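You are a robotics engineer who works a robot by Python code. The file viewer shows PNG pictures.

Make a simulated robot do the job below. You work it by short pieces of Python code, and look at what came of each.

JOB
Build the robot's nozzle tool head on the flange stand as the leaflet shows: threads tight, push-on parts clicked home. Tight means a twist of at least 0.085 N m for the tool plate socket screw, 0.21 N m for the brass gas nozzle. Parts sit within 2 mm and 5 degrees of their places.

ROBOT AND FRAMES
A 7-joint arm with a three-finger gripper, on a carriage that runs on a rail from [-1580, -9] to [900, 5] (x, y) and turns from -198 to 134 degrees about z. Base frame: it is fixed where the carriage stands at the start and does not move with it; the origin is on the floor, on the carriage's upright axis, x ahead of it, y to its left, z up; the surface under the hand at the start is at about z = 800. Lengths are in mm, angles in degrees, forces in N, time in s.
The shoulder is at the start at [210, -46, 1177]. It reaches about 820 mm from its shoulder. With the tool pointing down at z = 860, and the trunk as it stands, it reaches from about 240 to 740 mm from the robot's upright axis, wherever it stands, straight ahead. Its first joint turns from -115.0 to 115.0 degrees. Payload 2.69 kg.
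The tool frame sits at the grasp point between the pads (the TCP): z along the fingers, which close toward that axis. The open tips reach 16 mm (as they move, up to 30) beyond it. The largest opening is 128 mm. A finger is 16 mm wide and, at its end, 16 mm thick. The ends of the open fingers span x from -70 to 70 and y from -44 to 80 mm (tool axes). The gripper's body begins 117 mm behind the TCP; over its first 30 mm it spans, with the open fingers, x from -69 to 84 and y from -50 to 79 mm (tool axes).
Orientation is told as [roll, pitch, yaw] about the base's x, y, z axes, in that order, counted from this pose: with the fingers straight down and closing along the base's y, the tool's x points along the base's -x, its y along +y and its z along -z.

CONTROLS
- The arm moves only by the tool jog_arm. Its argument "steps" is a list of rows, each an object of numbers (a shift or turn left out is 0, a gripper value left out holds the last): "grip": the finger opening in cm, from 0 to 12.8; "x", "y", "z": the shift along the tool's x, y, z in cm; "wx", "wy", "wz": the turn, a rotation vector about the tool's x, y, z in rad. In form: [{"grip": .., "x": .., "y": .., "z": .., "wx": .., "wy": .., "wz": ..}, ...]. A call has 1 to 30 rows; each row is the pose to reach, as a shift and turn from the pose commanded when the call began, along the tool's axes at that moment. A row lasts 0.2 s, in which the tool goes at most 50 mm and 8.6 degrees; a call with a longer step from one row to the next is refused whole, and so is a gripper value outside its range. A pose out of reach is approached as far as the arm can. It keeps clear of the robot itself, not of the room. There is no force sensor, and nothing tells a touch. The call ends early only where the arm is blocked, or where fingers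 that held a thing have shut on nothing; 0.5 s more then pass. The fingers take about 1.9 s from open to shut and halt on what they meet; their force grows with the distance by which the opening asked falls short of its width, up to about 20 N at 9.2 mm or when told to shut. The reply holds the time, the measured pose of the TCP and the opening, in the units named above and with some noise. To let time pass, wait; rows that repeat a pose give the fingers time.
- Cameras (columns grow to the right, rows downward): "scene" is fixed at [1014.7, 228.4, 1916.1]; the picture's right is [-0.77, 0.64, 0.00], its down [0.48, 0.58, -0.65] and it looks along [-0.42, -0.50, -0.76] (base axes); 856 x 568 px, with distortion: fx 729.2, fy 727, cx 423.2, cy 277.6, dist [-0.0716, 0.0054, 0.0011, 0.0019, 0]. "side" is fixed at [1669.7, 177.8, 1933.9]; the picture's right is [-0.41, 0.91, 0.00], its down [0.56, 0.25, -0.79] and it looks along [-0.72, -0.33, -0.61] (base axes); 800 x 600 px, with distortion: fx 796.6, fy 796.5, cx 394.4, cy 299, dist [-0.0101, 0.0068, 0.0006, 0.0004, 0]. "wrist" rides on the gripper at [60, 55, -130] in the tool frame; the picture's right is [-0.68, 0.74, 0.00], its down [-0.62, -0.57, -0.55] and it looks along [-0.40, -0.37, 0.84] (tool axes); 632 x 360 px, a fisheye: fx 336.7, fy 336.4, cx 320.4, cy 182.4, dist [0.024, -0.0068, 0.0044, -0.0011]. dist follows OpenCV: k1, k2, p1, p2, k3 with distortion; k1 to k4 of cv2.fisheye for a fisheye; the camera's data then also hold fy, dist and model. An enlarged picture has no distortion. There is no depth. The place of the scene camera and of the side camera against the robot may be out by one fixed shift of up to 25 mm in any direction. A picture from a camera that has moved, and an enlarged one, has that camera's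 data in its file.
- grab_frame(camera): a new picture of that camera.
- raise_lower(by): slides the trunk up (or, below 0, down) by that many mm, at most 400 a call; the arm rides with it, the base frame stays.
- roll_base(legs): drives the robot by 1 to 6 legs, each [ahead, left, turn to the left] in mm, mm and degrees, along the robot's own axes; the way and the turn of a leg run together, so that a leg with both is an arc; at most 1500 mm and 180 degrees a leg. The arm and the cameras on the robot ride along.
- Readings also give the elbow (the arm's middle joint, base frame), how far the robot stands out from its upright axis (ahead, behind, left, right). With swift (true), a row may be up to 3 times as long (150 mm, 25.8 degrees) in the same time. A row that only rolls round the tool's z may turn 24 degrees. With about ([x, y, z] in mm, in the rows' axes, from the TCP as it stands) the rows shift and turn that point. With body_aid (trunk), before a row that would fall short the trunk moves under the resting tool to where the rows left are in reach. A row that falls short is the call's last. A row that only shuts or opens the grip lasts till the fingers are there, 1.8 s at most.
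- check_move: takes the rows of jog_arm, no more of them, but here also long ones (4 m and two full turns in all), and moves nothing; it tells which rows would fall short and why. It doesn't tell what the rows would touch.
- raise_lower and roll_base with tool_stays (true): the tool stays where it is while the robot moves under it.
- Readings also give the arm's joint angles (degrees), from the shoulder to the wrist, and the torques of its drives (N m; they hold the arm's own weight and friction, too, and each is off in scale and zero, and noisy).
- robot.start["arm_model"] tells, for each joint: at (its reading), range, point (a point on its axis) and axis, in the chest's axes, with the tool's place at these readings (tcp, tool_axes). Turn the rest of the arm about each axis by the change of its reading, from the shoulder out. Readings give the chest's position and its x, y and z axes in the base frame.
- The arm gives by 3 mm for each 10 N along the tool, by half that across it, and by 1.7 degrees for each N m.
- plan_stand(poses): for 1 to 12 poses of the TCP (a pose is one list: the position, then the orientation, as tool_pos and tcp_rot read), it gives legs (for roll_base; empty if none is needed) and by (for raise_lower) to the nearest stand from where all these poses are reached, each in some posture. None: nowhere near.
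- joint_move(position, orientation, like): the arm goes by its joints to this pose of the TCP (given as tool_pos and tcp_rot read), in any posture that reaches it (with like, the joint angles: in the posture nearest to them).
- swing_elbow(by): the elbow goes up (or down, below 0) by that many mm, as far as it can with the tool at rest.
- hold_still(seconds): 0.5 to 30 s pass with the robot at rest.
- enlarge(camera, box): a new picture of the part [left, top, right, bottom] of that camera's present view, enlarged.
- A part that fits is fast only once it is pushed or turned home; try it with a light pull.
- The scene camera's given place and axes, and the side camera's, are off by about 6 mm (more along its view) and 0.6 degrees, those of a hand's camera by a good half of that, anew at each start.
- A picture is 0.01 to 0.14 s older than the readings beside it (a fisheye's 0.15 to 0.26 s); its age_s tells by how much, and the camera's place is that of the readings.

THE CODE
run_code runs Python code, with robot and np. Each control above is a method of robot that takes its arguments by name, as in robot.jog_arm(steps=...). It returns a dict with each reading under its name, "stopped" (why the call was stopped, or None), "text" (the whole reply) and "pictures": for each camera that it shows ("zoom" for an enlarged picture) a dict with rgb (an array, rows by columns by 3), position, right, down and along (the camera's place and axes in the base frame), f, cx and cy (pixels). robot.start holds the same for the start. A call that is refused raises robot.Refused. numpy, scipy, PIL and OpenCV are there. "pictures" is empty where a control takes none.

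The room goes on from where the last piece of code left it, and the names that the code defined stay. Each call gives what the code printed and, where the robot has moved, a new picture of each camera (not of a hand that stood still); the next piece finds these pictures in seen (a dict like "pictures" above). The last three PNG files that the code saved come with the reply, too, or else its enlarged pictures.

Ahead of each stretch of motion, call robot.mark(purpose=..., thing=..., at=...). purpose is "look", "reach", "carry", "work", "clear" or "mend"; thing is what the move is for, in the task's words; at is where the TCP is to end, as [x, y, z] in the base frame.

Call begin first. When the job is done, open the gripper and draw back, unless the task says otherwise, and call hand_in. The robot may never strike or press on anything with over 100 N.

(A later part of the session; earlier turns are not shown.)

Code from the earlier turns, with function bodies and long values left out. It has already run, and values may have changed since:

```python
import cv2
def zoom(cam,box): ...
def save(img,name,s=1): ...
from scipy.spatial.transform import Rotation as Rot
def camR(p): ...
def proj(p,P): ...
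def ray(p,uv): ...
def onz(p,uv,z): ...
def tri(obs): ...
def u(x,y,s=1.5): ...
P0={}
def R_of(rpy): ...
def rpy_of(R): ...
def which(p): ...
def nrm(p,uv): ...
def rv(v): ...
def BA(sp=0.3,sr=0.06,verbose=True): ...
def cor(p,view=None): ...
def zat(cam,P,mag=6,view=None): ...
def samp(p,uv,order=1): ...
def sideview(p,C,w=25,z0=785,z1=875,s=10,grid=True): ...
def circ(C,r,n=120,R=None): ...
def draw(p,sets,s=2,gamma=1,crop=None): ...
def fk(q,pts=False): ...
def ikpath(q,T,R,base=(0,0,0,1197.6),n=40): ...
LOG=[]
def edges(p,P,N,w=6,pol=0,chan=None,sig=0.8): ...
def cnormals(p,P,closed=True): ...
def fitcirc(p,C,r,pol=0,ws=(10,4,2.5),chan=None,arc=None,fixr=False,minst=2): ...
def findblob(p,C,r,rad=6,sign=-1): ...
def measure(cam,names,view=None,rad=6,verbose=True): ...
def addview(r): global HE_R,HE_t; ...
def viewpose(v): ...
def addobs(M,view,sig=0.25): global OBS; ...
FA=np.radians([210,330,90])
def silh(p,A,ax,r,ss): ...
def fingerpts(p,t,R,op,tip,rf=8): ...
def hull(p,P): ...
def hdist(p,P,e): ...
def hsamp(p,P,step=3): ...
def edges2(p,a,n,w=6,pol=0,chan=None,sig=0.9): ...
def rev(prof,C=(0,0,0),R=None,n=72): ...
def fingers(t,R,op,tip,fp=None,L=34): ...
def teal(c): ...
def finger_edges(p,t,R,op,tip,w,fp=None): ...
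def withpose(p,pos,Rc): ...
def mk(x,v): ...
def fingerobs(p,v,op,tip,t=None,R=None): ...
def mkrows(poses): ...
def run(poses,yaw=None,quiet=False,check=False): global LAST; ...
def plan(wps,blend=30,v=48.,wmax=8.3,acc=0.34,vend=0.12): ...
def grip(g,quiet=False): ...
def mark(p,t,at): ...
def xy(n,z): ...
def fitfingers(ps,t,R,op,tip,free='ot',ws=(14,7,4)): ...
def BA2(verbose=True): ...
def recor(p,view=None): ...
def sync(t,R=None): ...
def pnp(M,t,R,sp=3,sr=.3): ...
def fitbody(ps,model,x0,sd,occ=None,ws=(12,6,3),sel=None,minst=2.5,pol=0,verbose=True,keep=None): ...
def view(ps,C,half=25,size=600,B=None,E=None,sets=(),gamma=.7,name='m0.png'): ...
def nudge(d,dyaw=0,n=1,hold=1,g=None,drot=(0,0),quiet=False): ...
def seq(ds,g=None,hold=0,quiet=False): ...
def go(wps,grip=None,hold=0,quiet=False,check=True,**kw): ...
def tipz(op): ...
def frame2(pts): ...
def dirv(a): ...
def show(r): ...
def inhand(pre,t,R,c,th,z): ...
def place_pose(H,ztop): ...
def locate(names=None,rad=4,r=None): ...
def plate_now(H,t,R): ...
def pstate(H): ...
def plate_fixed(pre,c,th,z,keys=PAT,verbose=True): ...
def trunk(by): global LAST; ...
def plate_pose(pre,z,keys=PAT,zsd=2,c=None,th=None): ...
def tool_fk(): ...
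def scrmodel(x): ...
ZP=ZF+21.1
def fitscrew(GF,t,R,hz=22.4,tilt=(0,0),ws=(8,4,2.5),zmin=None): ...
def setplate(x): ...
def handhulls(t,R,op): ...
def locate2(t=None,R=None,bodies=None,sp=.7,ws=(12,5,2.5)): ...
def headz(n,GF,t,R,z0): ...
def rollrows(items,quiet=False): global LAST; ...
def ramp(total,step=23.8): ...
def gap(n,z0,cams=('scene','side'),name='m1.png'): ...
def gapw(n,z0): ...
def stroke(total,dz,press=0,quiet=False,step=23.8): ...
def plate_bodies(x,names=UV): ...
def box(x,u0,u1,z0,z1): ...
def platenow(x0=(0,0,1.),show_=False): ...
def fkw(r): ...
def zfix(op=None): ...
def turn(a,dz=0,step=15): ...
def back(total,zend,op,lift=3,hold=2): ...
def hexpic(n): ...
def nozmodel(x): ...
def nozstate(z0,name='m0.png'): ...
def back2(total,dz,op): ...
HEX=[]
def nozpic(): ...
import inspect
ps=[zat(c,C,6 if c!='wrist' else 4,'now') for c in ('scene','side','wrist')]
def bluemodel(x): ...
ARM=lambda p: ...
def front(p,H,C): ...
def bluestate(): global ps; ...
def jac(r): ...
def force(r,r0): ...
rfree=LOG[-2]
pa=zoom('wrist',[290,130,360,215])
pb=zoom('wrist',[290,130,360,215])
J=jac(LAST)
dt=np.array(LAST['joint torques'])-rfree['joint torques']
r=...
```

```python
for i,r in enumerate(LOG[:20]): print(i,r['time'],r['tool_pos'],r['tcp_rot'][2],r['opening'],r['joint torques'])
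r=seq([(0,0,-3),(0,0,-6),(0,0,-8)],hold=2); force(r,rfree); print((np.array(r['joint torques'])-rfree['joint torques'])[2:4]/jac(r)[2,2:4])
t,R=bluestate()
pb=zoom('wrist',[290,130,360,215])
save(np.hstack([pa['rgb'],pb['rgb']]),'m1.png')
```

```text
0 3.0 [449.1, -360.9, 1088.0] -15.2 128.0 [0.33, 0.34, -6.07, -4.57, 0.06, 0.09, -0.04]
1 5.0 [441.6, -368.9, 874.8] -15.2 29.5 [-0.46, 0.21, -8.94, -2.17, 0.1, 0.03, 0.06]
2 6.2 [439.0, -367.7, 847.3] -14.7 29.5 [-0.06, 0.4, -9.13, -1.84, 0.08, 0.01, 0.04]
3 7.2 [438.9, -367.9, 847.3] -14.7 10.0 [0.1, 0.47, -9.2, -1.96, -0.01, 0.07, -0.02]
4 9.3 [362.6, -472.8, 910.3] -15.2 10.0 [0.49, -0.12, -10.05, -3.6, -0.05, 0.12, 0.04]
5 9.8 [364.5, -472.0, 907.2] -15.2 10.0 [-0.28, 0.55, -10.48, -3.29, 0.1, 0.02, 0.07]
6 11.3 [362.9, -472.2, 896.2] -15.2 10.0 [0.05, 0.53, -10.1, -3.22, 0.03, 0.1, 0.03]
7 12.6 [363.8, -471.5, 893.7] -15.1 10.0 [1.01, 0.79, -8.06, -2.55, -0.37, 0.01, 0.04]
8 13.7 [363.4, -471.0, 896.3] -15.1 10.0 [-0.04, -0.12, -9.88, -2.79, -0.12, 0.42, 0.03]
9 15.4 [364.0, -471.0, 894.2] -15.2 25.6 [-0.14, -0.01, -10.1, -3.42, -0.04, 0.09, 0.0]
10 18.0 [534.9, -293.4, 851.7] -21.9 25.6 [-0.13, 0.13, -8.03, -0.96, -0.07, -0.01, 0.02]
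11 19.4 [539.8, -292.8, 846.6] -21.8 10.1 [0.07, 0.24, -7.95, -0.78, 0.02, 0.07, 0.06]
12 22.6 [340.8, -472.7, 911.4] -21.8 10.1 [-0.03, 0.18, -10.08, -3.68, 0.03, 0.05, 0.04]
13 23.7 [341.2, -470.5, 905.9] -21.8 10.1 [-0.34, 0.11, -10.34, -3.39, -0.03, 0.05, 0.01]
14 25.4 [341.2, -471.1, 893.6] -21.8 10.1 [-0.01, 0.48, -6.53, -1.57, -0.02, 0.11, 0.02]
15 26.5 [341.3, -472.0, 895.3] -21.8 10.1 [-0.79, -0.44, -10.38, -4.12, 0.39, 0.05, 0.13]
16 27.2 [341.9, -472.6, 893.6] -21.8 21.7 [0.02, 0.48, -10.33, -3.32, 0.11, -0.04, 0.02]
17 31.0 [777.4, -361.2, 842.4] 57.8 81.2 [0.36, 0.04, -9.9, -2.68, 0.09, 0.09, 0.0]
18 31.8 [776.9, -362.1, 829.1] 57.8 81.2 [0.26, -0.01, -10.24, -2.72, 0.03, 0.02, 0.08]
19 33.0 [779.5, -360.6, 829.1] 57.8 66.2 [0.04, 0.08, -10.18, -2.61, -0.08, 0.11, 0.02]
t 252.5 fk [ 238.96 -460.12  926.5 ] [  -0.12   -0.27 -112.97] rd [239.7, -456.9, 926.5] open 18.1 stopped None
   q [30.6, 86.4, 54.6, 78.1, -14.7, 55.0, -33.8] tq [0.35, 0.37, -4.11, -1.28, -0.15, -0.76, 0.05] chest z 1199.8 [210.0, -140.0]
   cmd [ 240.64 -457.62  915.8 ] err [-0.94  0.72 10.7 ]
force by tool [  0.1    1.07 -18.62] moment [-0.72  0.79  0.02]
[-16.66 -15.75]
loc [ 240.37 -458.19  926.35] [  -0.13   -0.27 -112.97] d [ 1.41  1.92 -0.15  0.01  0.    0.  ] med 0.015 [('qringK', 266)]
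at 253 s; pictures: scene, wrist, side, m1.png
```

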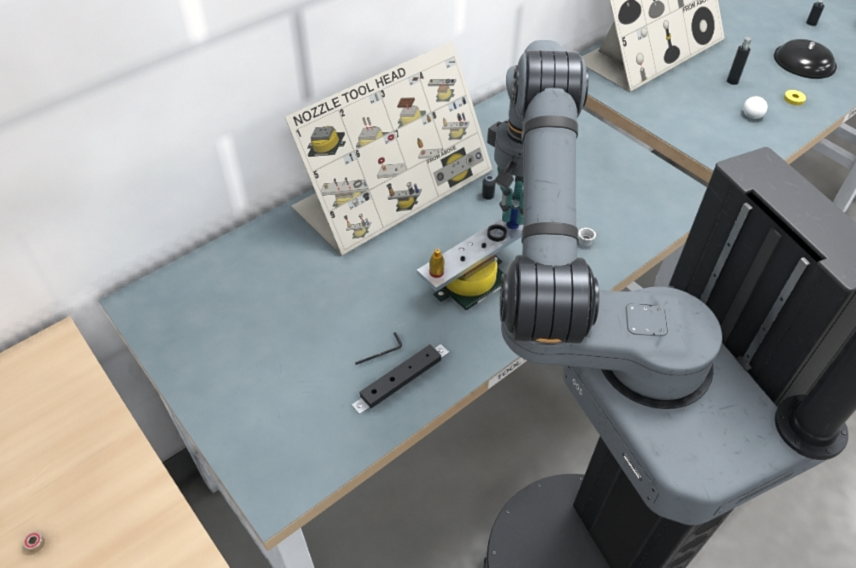

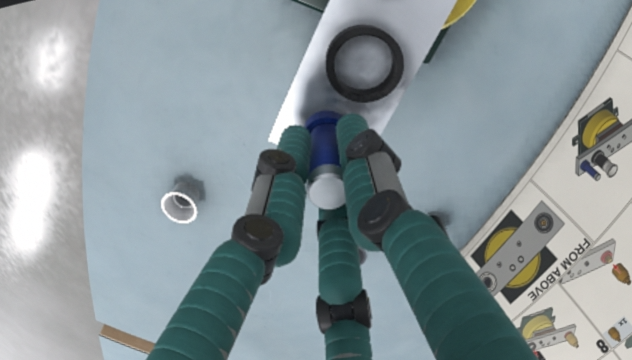

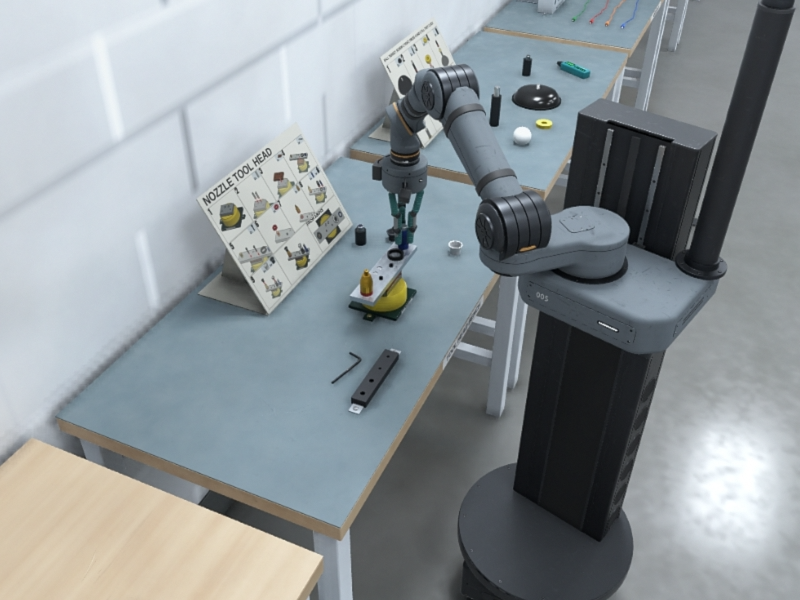

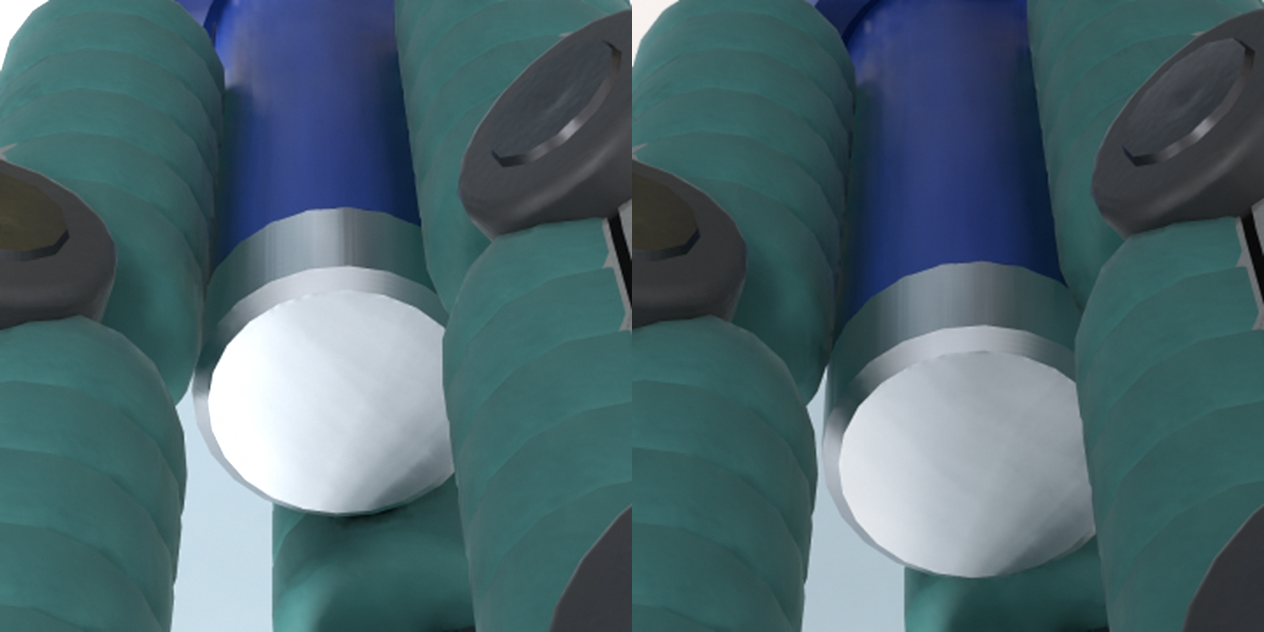

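```python
tq=[]
for k in range(6):
    g=robot.grab_frame(camera='side')
    tq.append(g.get('joint torques'))
print(tq, g.get('time'))
K0=np.array([570,-440,801.])
pk=[zat(c,K0,6,'now') for c in ('scene','side')]
view(pk,K0,half=65,size=900,name='m1.png')
Cs=(P0['qS1']+P0['qS2'])/2
pz=[zat(c,Cs,8,'now') for c in ('scene','side')]
view(pz,Cs,half=38,size=900,name='m2.png')
import types
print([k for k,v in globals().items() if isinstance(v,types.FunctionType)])
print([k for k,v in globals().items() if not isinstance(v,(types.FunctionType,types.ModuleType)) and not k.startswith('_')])
import os; print(sorted(os.listdir('.')))
```

```text
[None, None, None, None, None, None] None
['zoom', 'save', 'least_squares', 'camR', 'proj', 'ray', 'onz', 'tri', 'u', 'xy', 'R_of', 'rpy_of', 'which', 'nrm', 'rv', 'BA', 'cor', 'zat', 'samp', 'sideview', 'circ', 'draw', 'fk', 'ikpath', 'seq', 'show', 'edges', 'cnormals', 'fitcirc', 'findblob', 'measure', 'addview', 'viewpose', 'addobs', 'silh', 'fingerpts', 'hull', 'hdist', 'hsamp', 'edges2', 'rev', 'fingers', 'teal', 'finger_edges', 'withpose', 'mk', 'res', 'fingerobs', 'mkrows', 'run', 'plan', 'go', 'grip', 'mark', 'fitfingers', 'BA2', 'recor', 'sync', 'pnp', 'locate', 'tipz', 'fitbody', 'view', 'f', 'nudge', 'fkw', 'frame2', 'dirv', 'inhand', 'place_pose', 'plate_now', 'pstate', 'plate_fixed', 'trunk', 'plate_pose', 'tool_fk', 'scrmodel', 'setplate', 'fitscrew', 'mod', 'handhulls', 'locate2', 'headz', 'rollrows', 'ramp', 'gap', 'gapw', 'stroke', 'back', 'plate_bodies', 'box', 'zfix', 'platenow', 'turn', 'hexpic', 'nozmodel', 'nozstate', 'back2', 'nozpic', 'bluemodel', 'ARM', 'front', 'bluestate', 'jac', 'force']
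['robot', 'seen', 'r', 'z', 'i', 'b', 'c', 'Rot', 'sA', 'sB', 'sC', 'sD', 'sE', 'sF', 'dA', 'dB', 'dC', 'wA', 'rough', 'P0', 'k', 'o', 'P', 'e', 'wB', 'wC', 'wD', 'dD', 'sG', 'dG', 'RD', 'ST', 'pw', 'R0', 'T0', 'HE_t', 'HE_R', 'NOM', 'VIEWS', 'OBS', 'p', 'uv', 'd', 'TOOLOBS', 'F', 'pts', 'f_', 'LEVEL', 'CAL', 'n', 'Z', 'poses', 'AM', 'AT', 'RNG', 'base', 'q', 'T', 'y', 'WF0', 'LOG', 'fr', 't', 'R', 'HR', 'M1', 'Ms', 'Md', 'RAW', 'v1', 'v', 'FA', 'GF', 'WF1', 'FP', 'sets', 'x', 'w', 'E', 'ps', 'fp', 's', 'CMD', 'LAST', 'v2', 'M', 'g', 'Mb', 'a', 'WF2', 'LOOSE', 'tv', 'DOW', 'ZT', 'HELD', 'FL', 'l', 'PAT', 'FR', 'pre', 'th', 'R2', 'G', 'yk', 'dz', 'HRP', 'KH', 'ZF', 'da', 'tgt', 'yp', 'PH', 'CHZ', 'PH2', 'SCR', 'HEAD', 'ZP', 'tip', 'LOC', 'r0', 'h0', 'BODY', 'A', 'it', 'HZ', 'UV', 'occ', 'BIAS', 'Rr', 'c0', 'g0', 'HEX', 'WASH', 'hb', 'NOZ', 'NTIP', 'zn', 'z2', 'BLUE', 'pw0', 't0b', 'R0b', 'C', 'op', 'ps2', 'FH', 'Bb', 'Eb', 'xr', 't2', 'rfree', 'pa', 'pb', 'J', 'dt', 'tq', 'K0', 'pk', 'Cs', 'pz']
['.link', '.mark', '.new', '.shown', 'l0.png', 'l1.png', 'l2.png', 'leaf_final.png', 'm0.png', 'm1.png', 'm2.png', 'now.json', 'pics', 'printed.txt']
at 253 s; pictures: m1.png, m2.png
```

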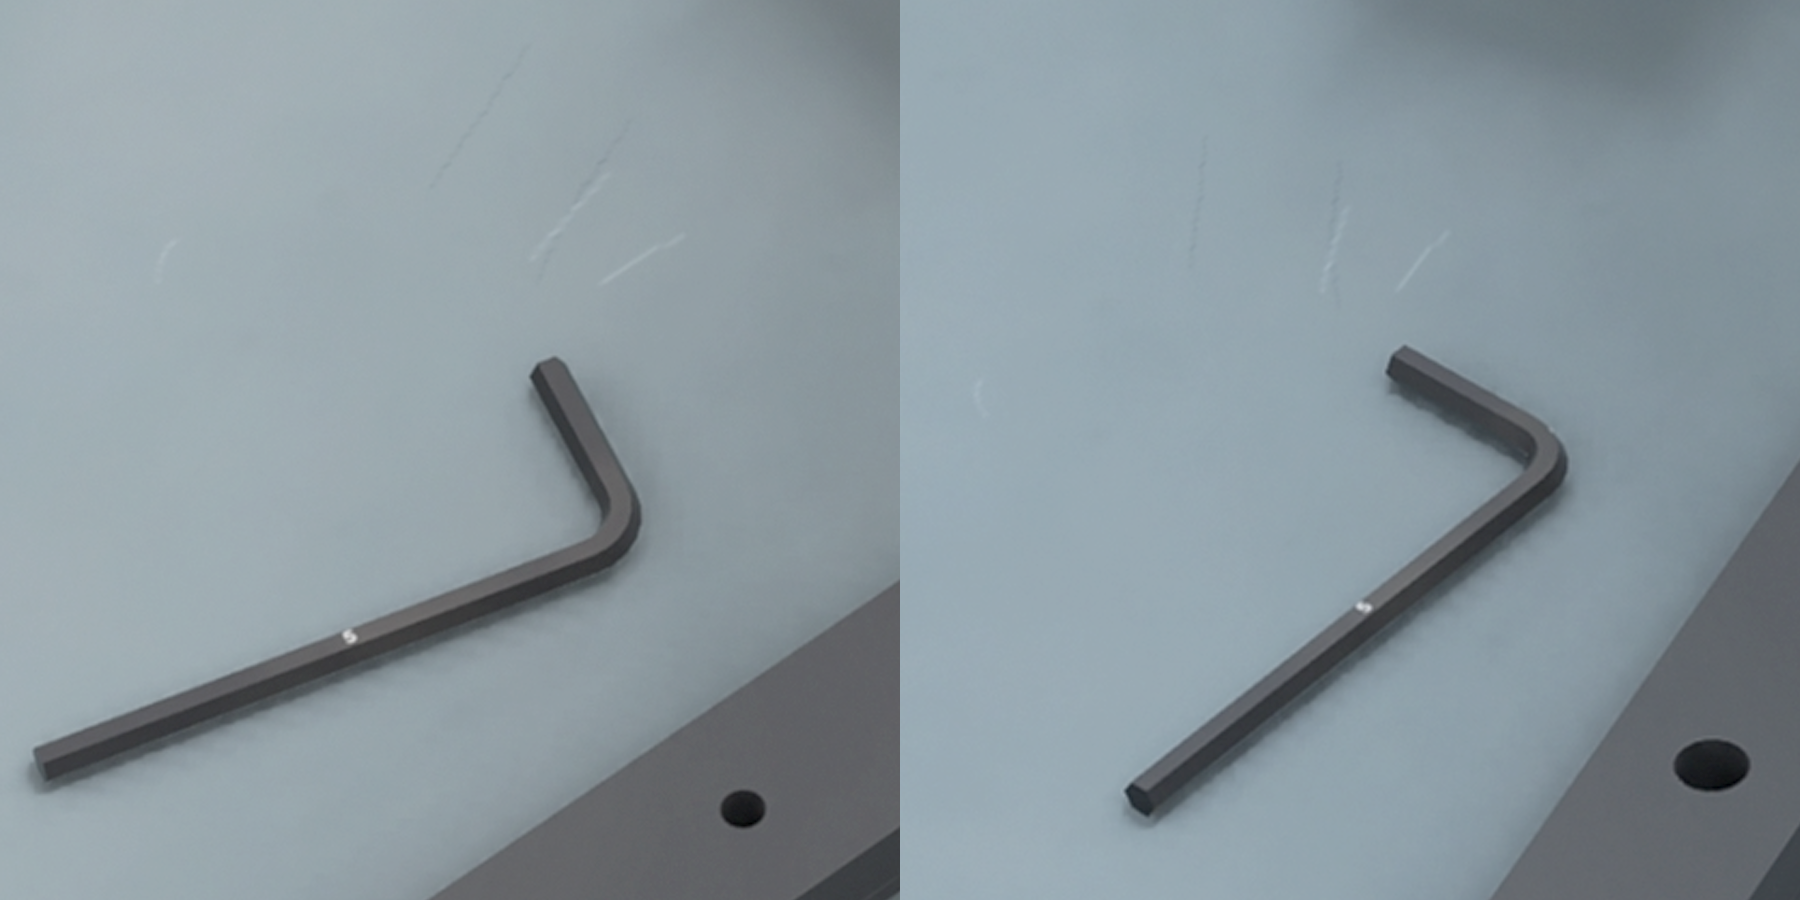

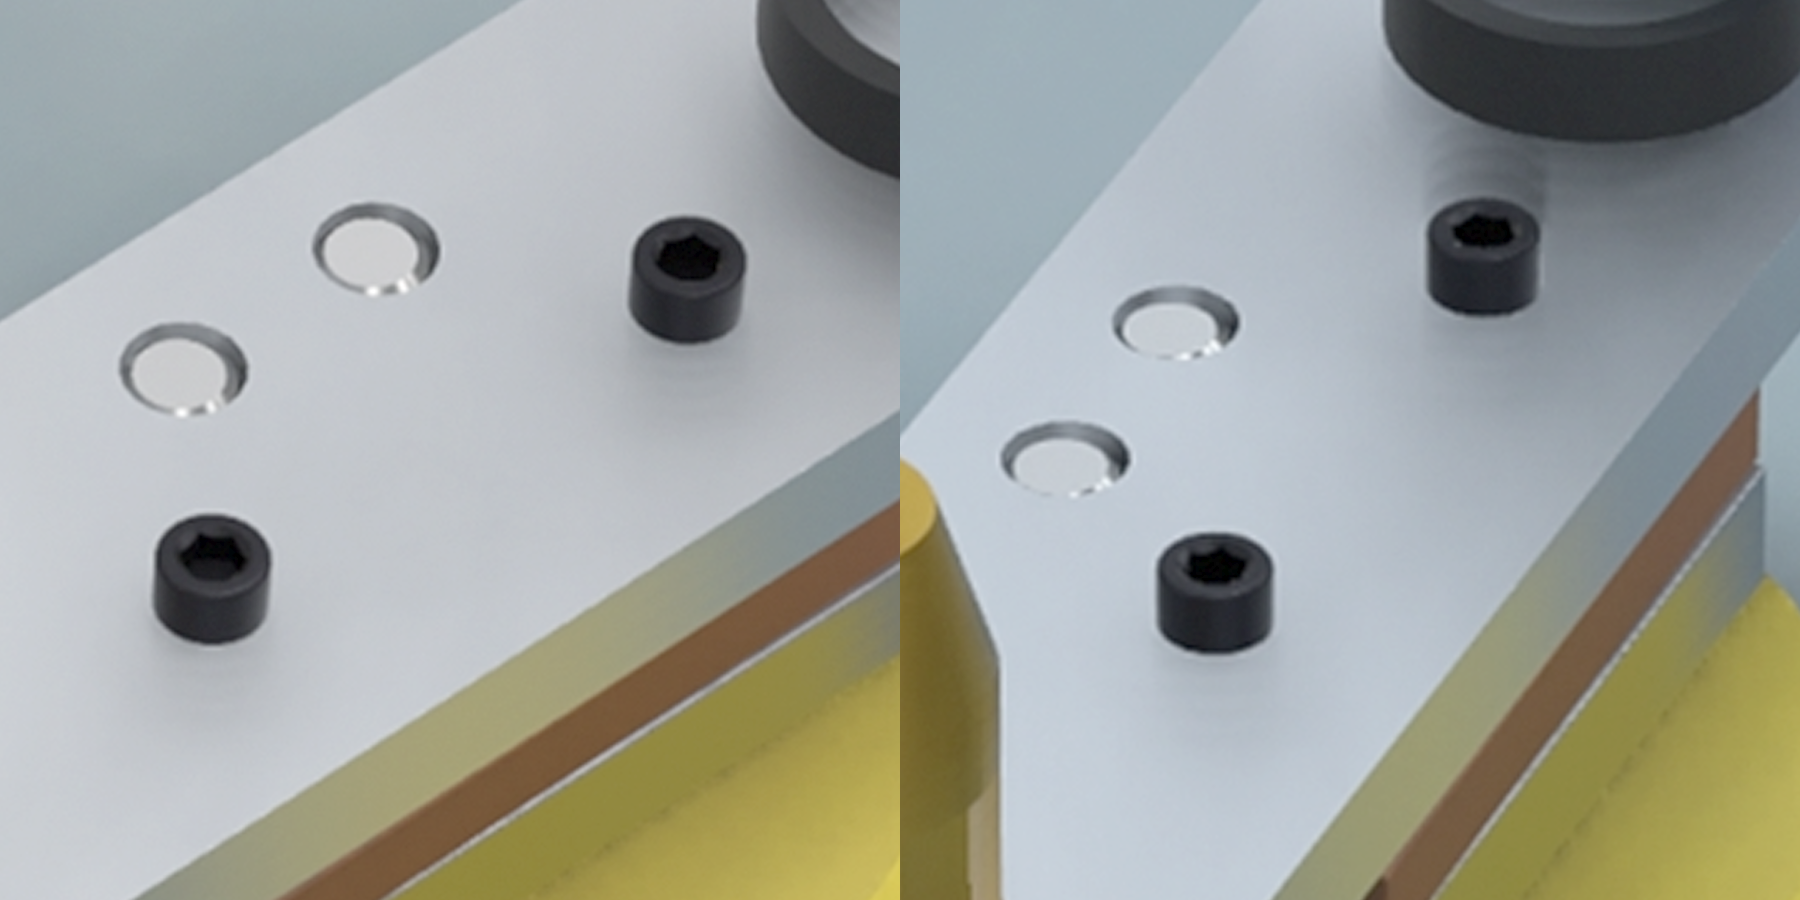

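```python
r=seq([(0,0,4),(0,0,9),(0,0,12.5),(0,0,14.3)],hold=3); force(r,rfree)
t,R=bluestate()
view(ps,xy('qringB',912),half=40,size=600,B=bluemodel([*P0['qringB'][:2],ZP,0,0]))
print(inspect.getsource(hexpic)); print(type(HEX), len(HEX)); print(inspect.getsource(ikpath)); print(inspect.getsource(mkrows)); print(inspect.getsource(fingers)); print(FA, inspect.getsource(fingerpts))
```

```text
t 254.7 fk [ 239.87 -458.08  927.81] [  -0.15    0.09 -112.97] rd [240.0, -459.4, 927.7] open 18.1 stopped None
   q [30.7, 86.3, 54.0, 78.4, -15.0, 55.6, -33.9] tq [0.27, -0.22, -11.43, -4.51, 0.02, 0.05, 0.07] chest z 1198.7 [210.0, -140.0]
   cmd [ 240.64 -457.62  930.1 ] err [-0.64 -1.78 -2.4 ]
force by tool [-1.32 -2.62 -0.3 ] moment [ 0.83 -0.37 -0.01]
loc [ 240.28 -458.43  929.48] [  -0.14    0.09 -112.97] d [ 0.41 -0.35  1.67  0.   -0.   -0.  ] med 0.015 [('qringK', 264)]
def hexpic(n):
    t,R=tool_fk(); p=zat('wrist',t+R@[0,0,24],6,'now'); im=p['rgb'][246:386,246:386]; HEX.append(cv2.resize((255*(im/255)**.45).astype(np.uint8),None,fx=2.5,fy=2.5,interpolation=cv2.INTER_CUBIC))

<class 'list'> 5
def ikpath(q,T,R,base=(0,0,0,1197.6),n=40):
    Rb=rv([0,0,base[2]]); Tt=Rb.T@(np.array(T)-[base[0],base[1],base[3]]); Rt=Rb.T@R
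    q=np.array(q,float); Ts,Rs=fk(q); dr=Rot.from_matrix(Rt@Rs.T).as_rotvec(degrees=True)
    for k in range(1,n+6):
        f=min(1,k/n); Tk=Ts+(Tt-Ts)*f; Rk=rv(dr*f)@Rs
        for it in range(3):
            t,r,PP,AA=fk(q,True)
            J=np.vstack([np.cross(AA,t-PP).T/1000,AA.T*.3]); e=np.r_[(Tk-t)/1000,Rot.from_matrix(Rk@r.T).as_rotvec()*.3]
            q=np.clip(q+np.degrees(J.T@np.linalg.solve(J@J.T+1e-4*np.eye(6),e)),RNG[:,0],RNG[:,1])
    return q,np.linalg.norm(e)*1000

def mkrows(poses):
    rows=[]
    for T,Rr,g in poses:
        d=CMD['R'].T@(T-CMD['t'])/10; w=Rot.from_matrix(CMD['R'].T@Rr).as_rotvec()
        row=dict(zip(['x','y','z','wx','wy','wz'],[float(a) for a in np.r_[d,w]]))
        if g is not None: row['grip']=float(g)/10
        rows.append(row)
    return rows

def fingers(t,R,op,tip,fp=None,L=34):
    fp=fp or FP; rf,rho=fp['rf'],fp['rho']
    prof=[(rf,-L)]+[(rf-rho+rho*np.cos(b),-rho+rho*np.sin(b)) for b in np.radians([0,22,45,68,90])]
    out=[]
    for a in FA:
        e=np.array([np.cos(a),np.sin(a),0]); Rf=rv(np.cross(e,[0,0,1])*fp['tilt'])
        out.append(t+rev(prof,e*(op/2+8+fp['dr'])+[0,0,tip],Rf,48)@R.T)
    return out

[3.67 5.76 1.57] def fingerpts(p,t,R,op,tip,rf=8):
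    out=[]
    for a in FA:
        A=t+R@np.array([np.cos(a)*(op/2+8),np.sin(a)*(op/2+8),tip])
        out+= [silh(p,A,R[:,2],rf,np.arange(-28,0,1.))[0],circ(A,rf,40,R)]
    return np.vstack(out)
at 255 s; pictures: scene, wrist, side, m0.png
```

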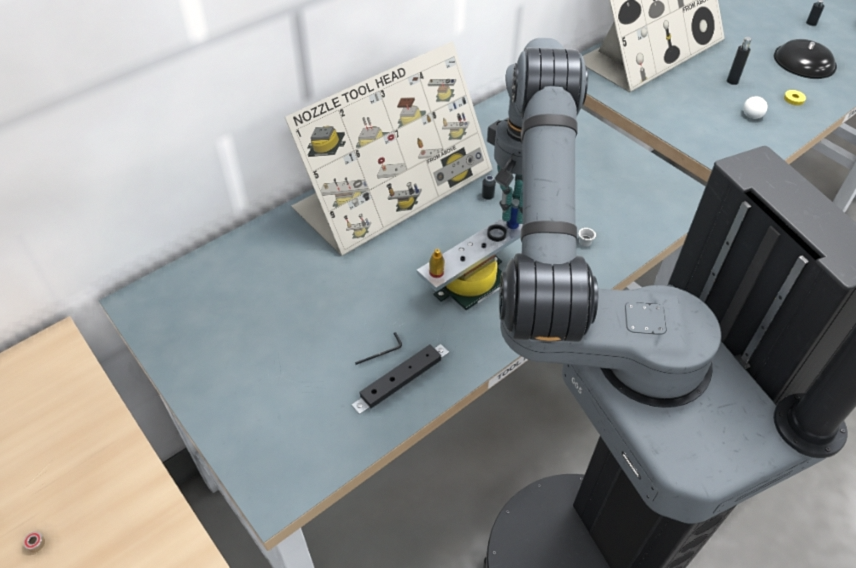

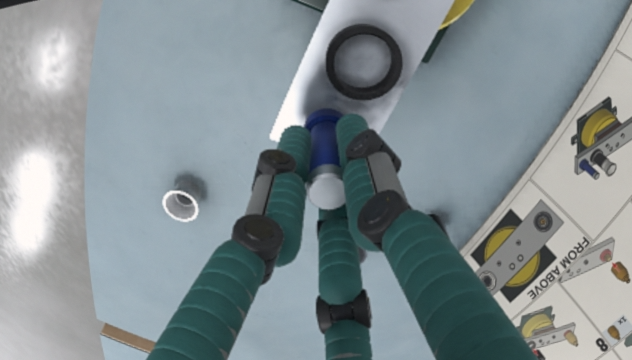

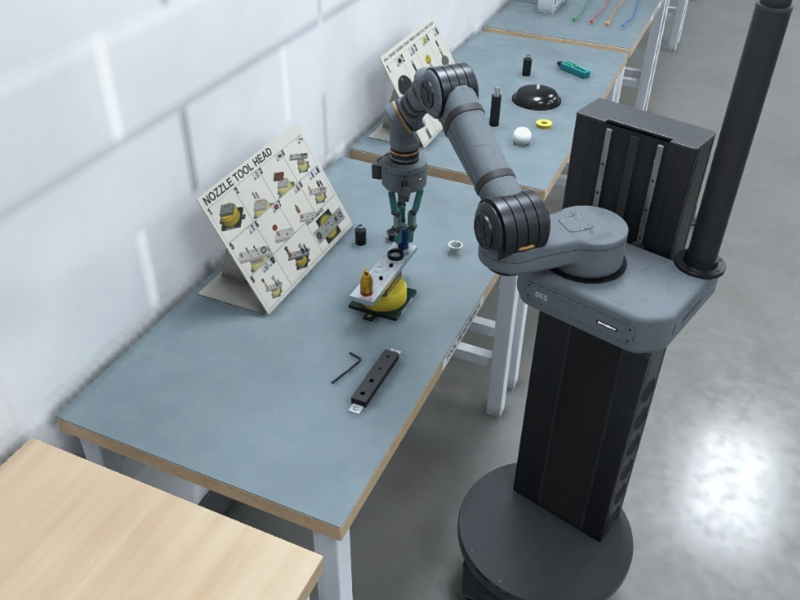

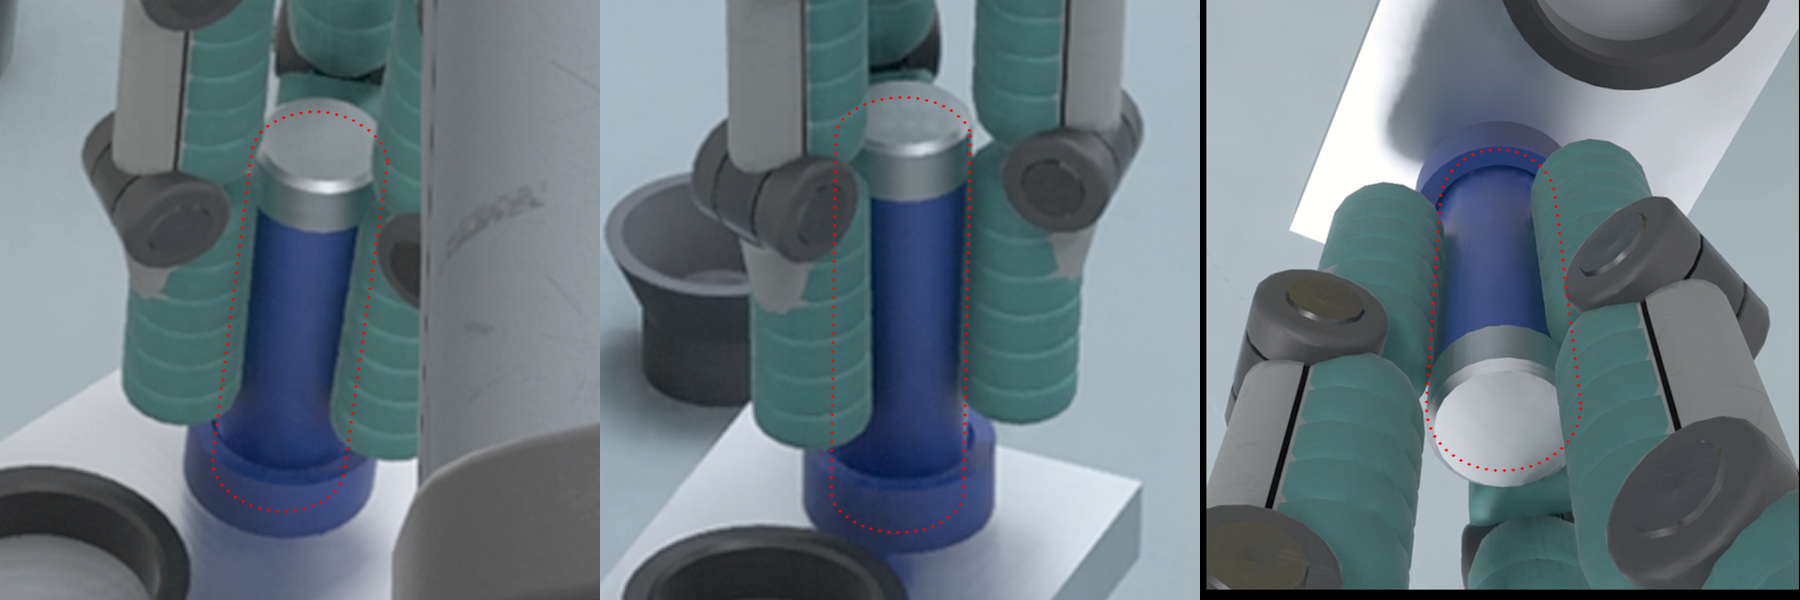

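```python
a=zoom('scene',[375,165,435,220]); b=zoom('scene',[330,200,390,250]); 
c=zoom('scene',[345,105,405,155]); d=zoom('scene',[315,160,375,212]); e=zoom('scene',[400,120,460,170]); f_=zoom('scene',[425,135,495,195])
save(np.vstack([np.hstack([a['rgb'][:568,:620],b['rgb'][:568,:680]])]),'l0.png') if False else None
def hcat(L,h=700): return np.hstack([cv2.resize(p['rgb'],(int(p['rgb'].shape[1]*h/p['rgb'].shape[0]),h),interpolation=cv2.INTER_CUBIC) for p in L])
save(hcat([a,b]),'l0.png'); save(hcat([c,d]),'l1.png'); save(hcat([e,f_]),'l2.png')
```

```text
at 255 s; pictures: none, as the robot has not moved
```

```python
save(hcat([a,b]),'m0.png'); save(hcat([c,d]),'m1.png'); save(hcat([e,f_]),'m2.png'); print(os.getcwd())
```

```text
/workdir/runs/start0
at 255 s; pictures: none, as the robot has not moved
```

View /workdir/runs/start0/m0.png

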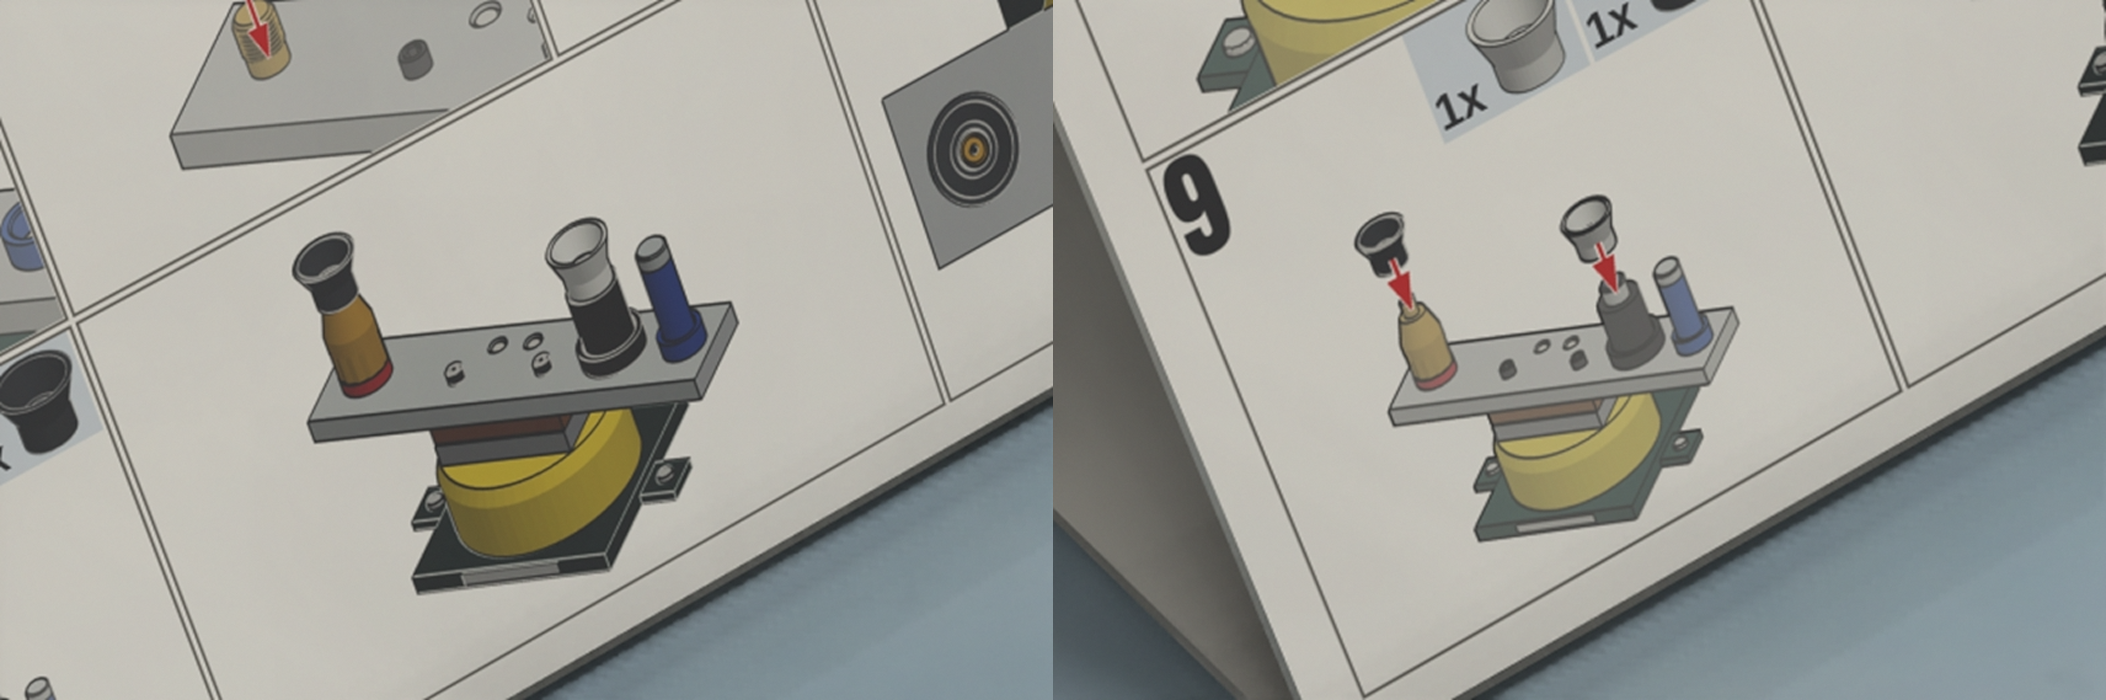

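```python
s8=zoom('scene',[425,95,485,150]); s7=zoom('scene',[395,115,455,170])
save(hcat([s8,s7],600),'m0.png'); save(hcat([c,d],600),'m1.png')
```

```text
at 255 s; pictures: m0.png, m1.png
```

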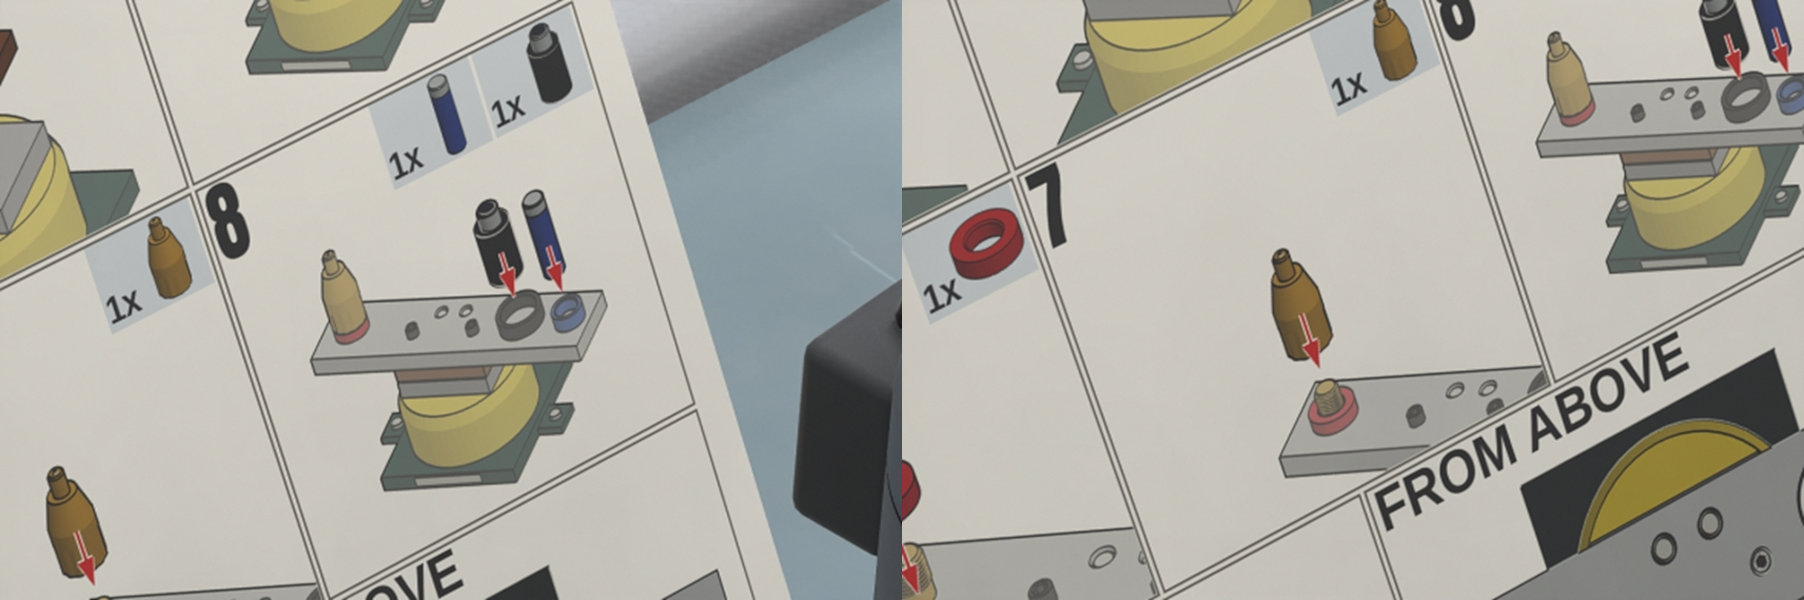

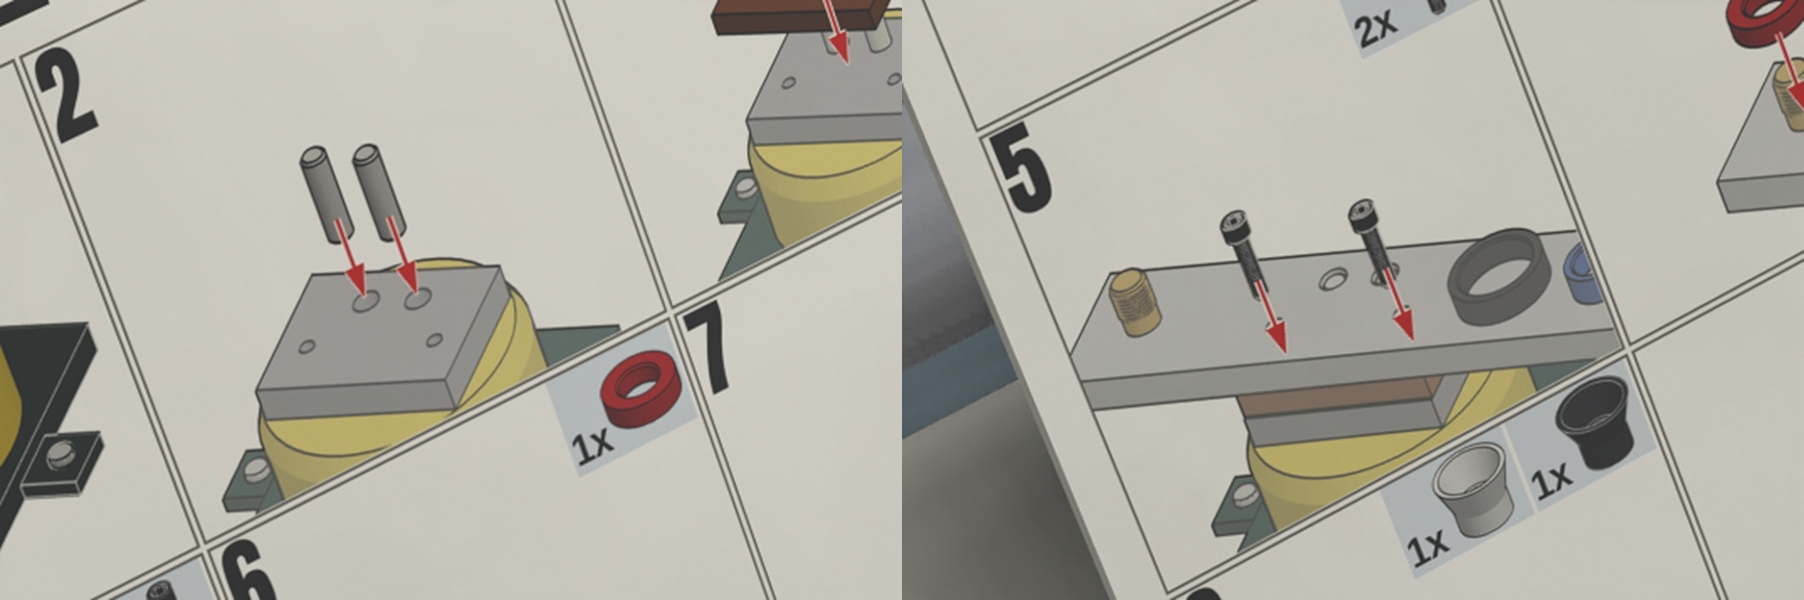

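```python
mark('work','blue cylinder (push-on part)',xy('qringB',926.4))
r=seq([(0,0,3),(0,0,7),(0,0,10),(0,0,10.5),(0,0,9),(0,0,6.5),(0,0,4),(0,0,1.5),(0,0,-.5),(0,0,-2),(0,0,-3),(0,0,-3.5)],hold=3); force(r,rfree)
t,R=bluestate(); print('above floor',t[2]-926.4)
view(ps,xy('qringB',912),half=40,size=600,B=bluemodel([*P0['qringB'][:2],ZP,0,0]))
```

```text
t 257.8 fk [ 240.32 -458.03  925.48] [  -0.14   -0.09 -112.97] rd [240.4, -458.1, 925.7] open 18.1 stopped None
   q [30.5, 86.5, 54.2, 78.7, -14.7, 54.8, -33.7] tq [-0.4, -0.18, -10.35, -3.06, 0.17, 0.57, 0.04] chest z 1198.7 [210.0, -140.0]
   cmd [ 240.64 -457.62  926.6 ] err [-0.24 -0.48 -0.9 ]
force by tool [ 1.7   0.97 -1.5 ] moment [ 0.11 -0.09  0.03]
loc [ 240.37 -458.26  926.06] [  -0.15   -0.09 -112.97] d [ 0.05 -0.23  0.58  0.    0.   -0.  ] med 0.015 [('qringK', 264)]
above floor -0.3394047844187753
at 258 s; pictures: scene, wrist, side, m0.png
```

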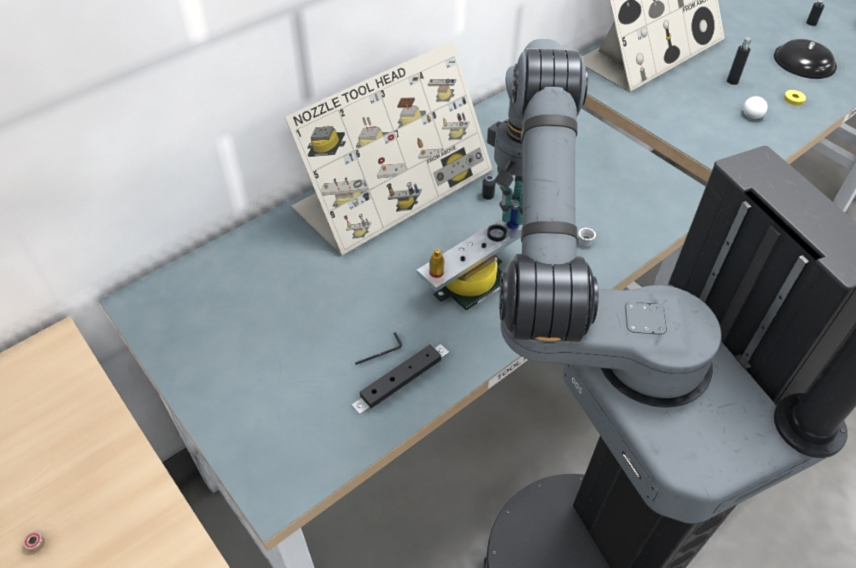

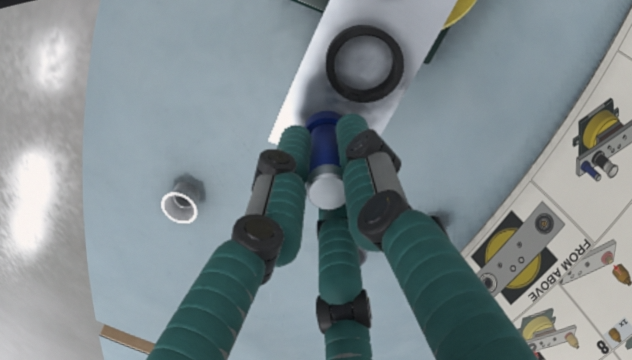

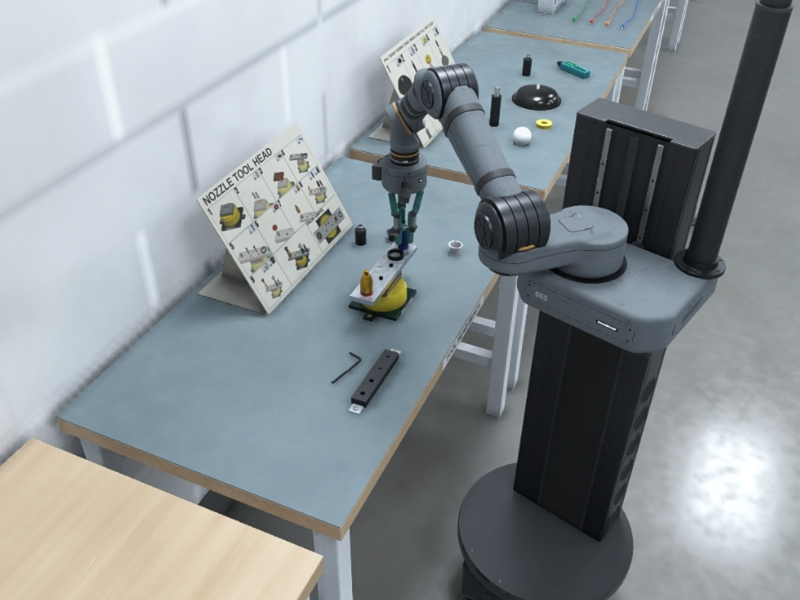

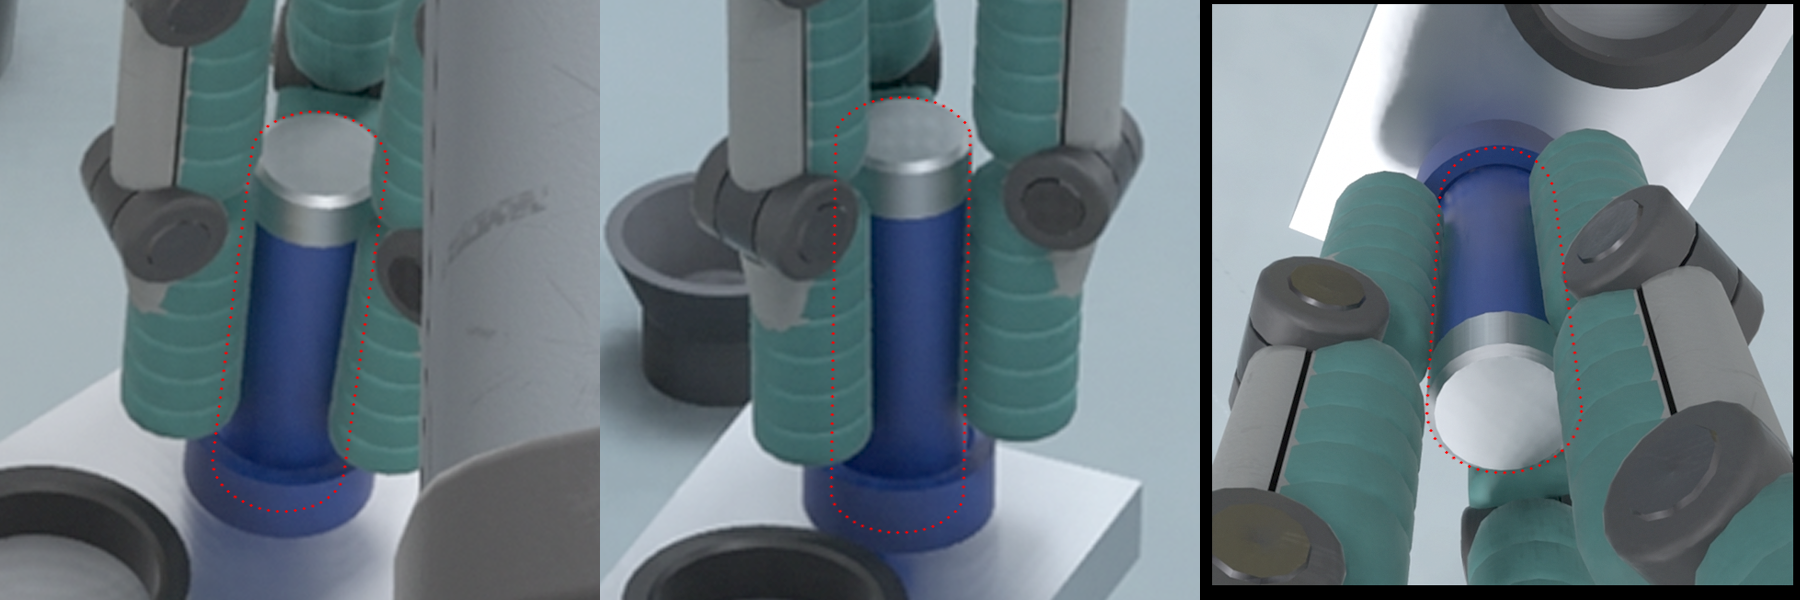

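```python
r=seq([(0,0,-3),(0,0,-6.5),(0,0,-8),(0,0,-8),(0,0,-5),(0,0,-2),(0,0,-1)])
force(r,rfree)
mark('clear','blue cylinder (push-on part)',xy('qringB',926))
r=grip(32)
t,R=bluestate()
op=LAST['opening']
x=fitbody(ps[:2],bluemodel,np.r_[P0['qringB'][:2],ZP,0,0],[.3,.3,2,1,1],occ=lambda p:front(p,handhulls(t,R,op),t),ws=(8,4,3),sel=lambda p,a,n,j:a[:,1]<proj(p,xy('qringB',900))[0][1])
view(ps,xy('qringB',912),half=40,size=600,B=bluemodel([*P0['qringB'][:2],ZP,0,0]),E=fitbody.E)
```

```text
t 259.5 fk [ 239.94 -457.92  925.42] [  -0.04   -0.05 -113.09] rd [240.3, -458.1, 925.7] open 18.1 stopped None
   q [30.7, 86.4, 54.2, 78.7, -14.6, 54.9, -33.8] tq [0.47, 0.88, -10.72, -3.23, -0.31, 0.14, 0.03] chest z 1198.5 [210.0, -140.0]
   cmd [ 240.64 -457.62  925.6 ] err [-0.34 -0.48  0.1 ]
force by tool [ 0.85  3.58 -1.45] moment [-0.44  0.37  0.04]
t 261.3 fk [ 239.24 -458.61  924.99] [  -0.04   -0.04 -113.09] rd [239.6, -458.8, 925.8] open 31.5 stopped None
   q [30.9, 86.2, 54.4, 78.5, -14.6, 54.9, -33.8] tq [0.43, -0.02, -11.15, -4.35, -0.02, 0.17, 0.02] chest z 1198.7 [210.0, -140.0]
   cmd [ 240.64 -457.62  925.6 ] err [-1.04 -1.18  0.2 ]
loc [ 240.24 -458.14  925.27] [  -0.04   -0.04 -113.08] d [1.   0.47 0.28 0.01 0.   0.  ] med 0.016 [('qringK', 248)]
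fit [ 240.41 -457.97  880.02    0.34   -0.39] d [ 0.17  0.35 -0.23  0.34 -0.39] med 0.045 [('scene', 160), ('side', 112)]
at 261 s; pictures: scene, wrist, side, m0.png
```

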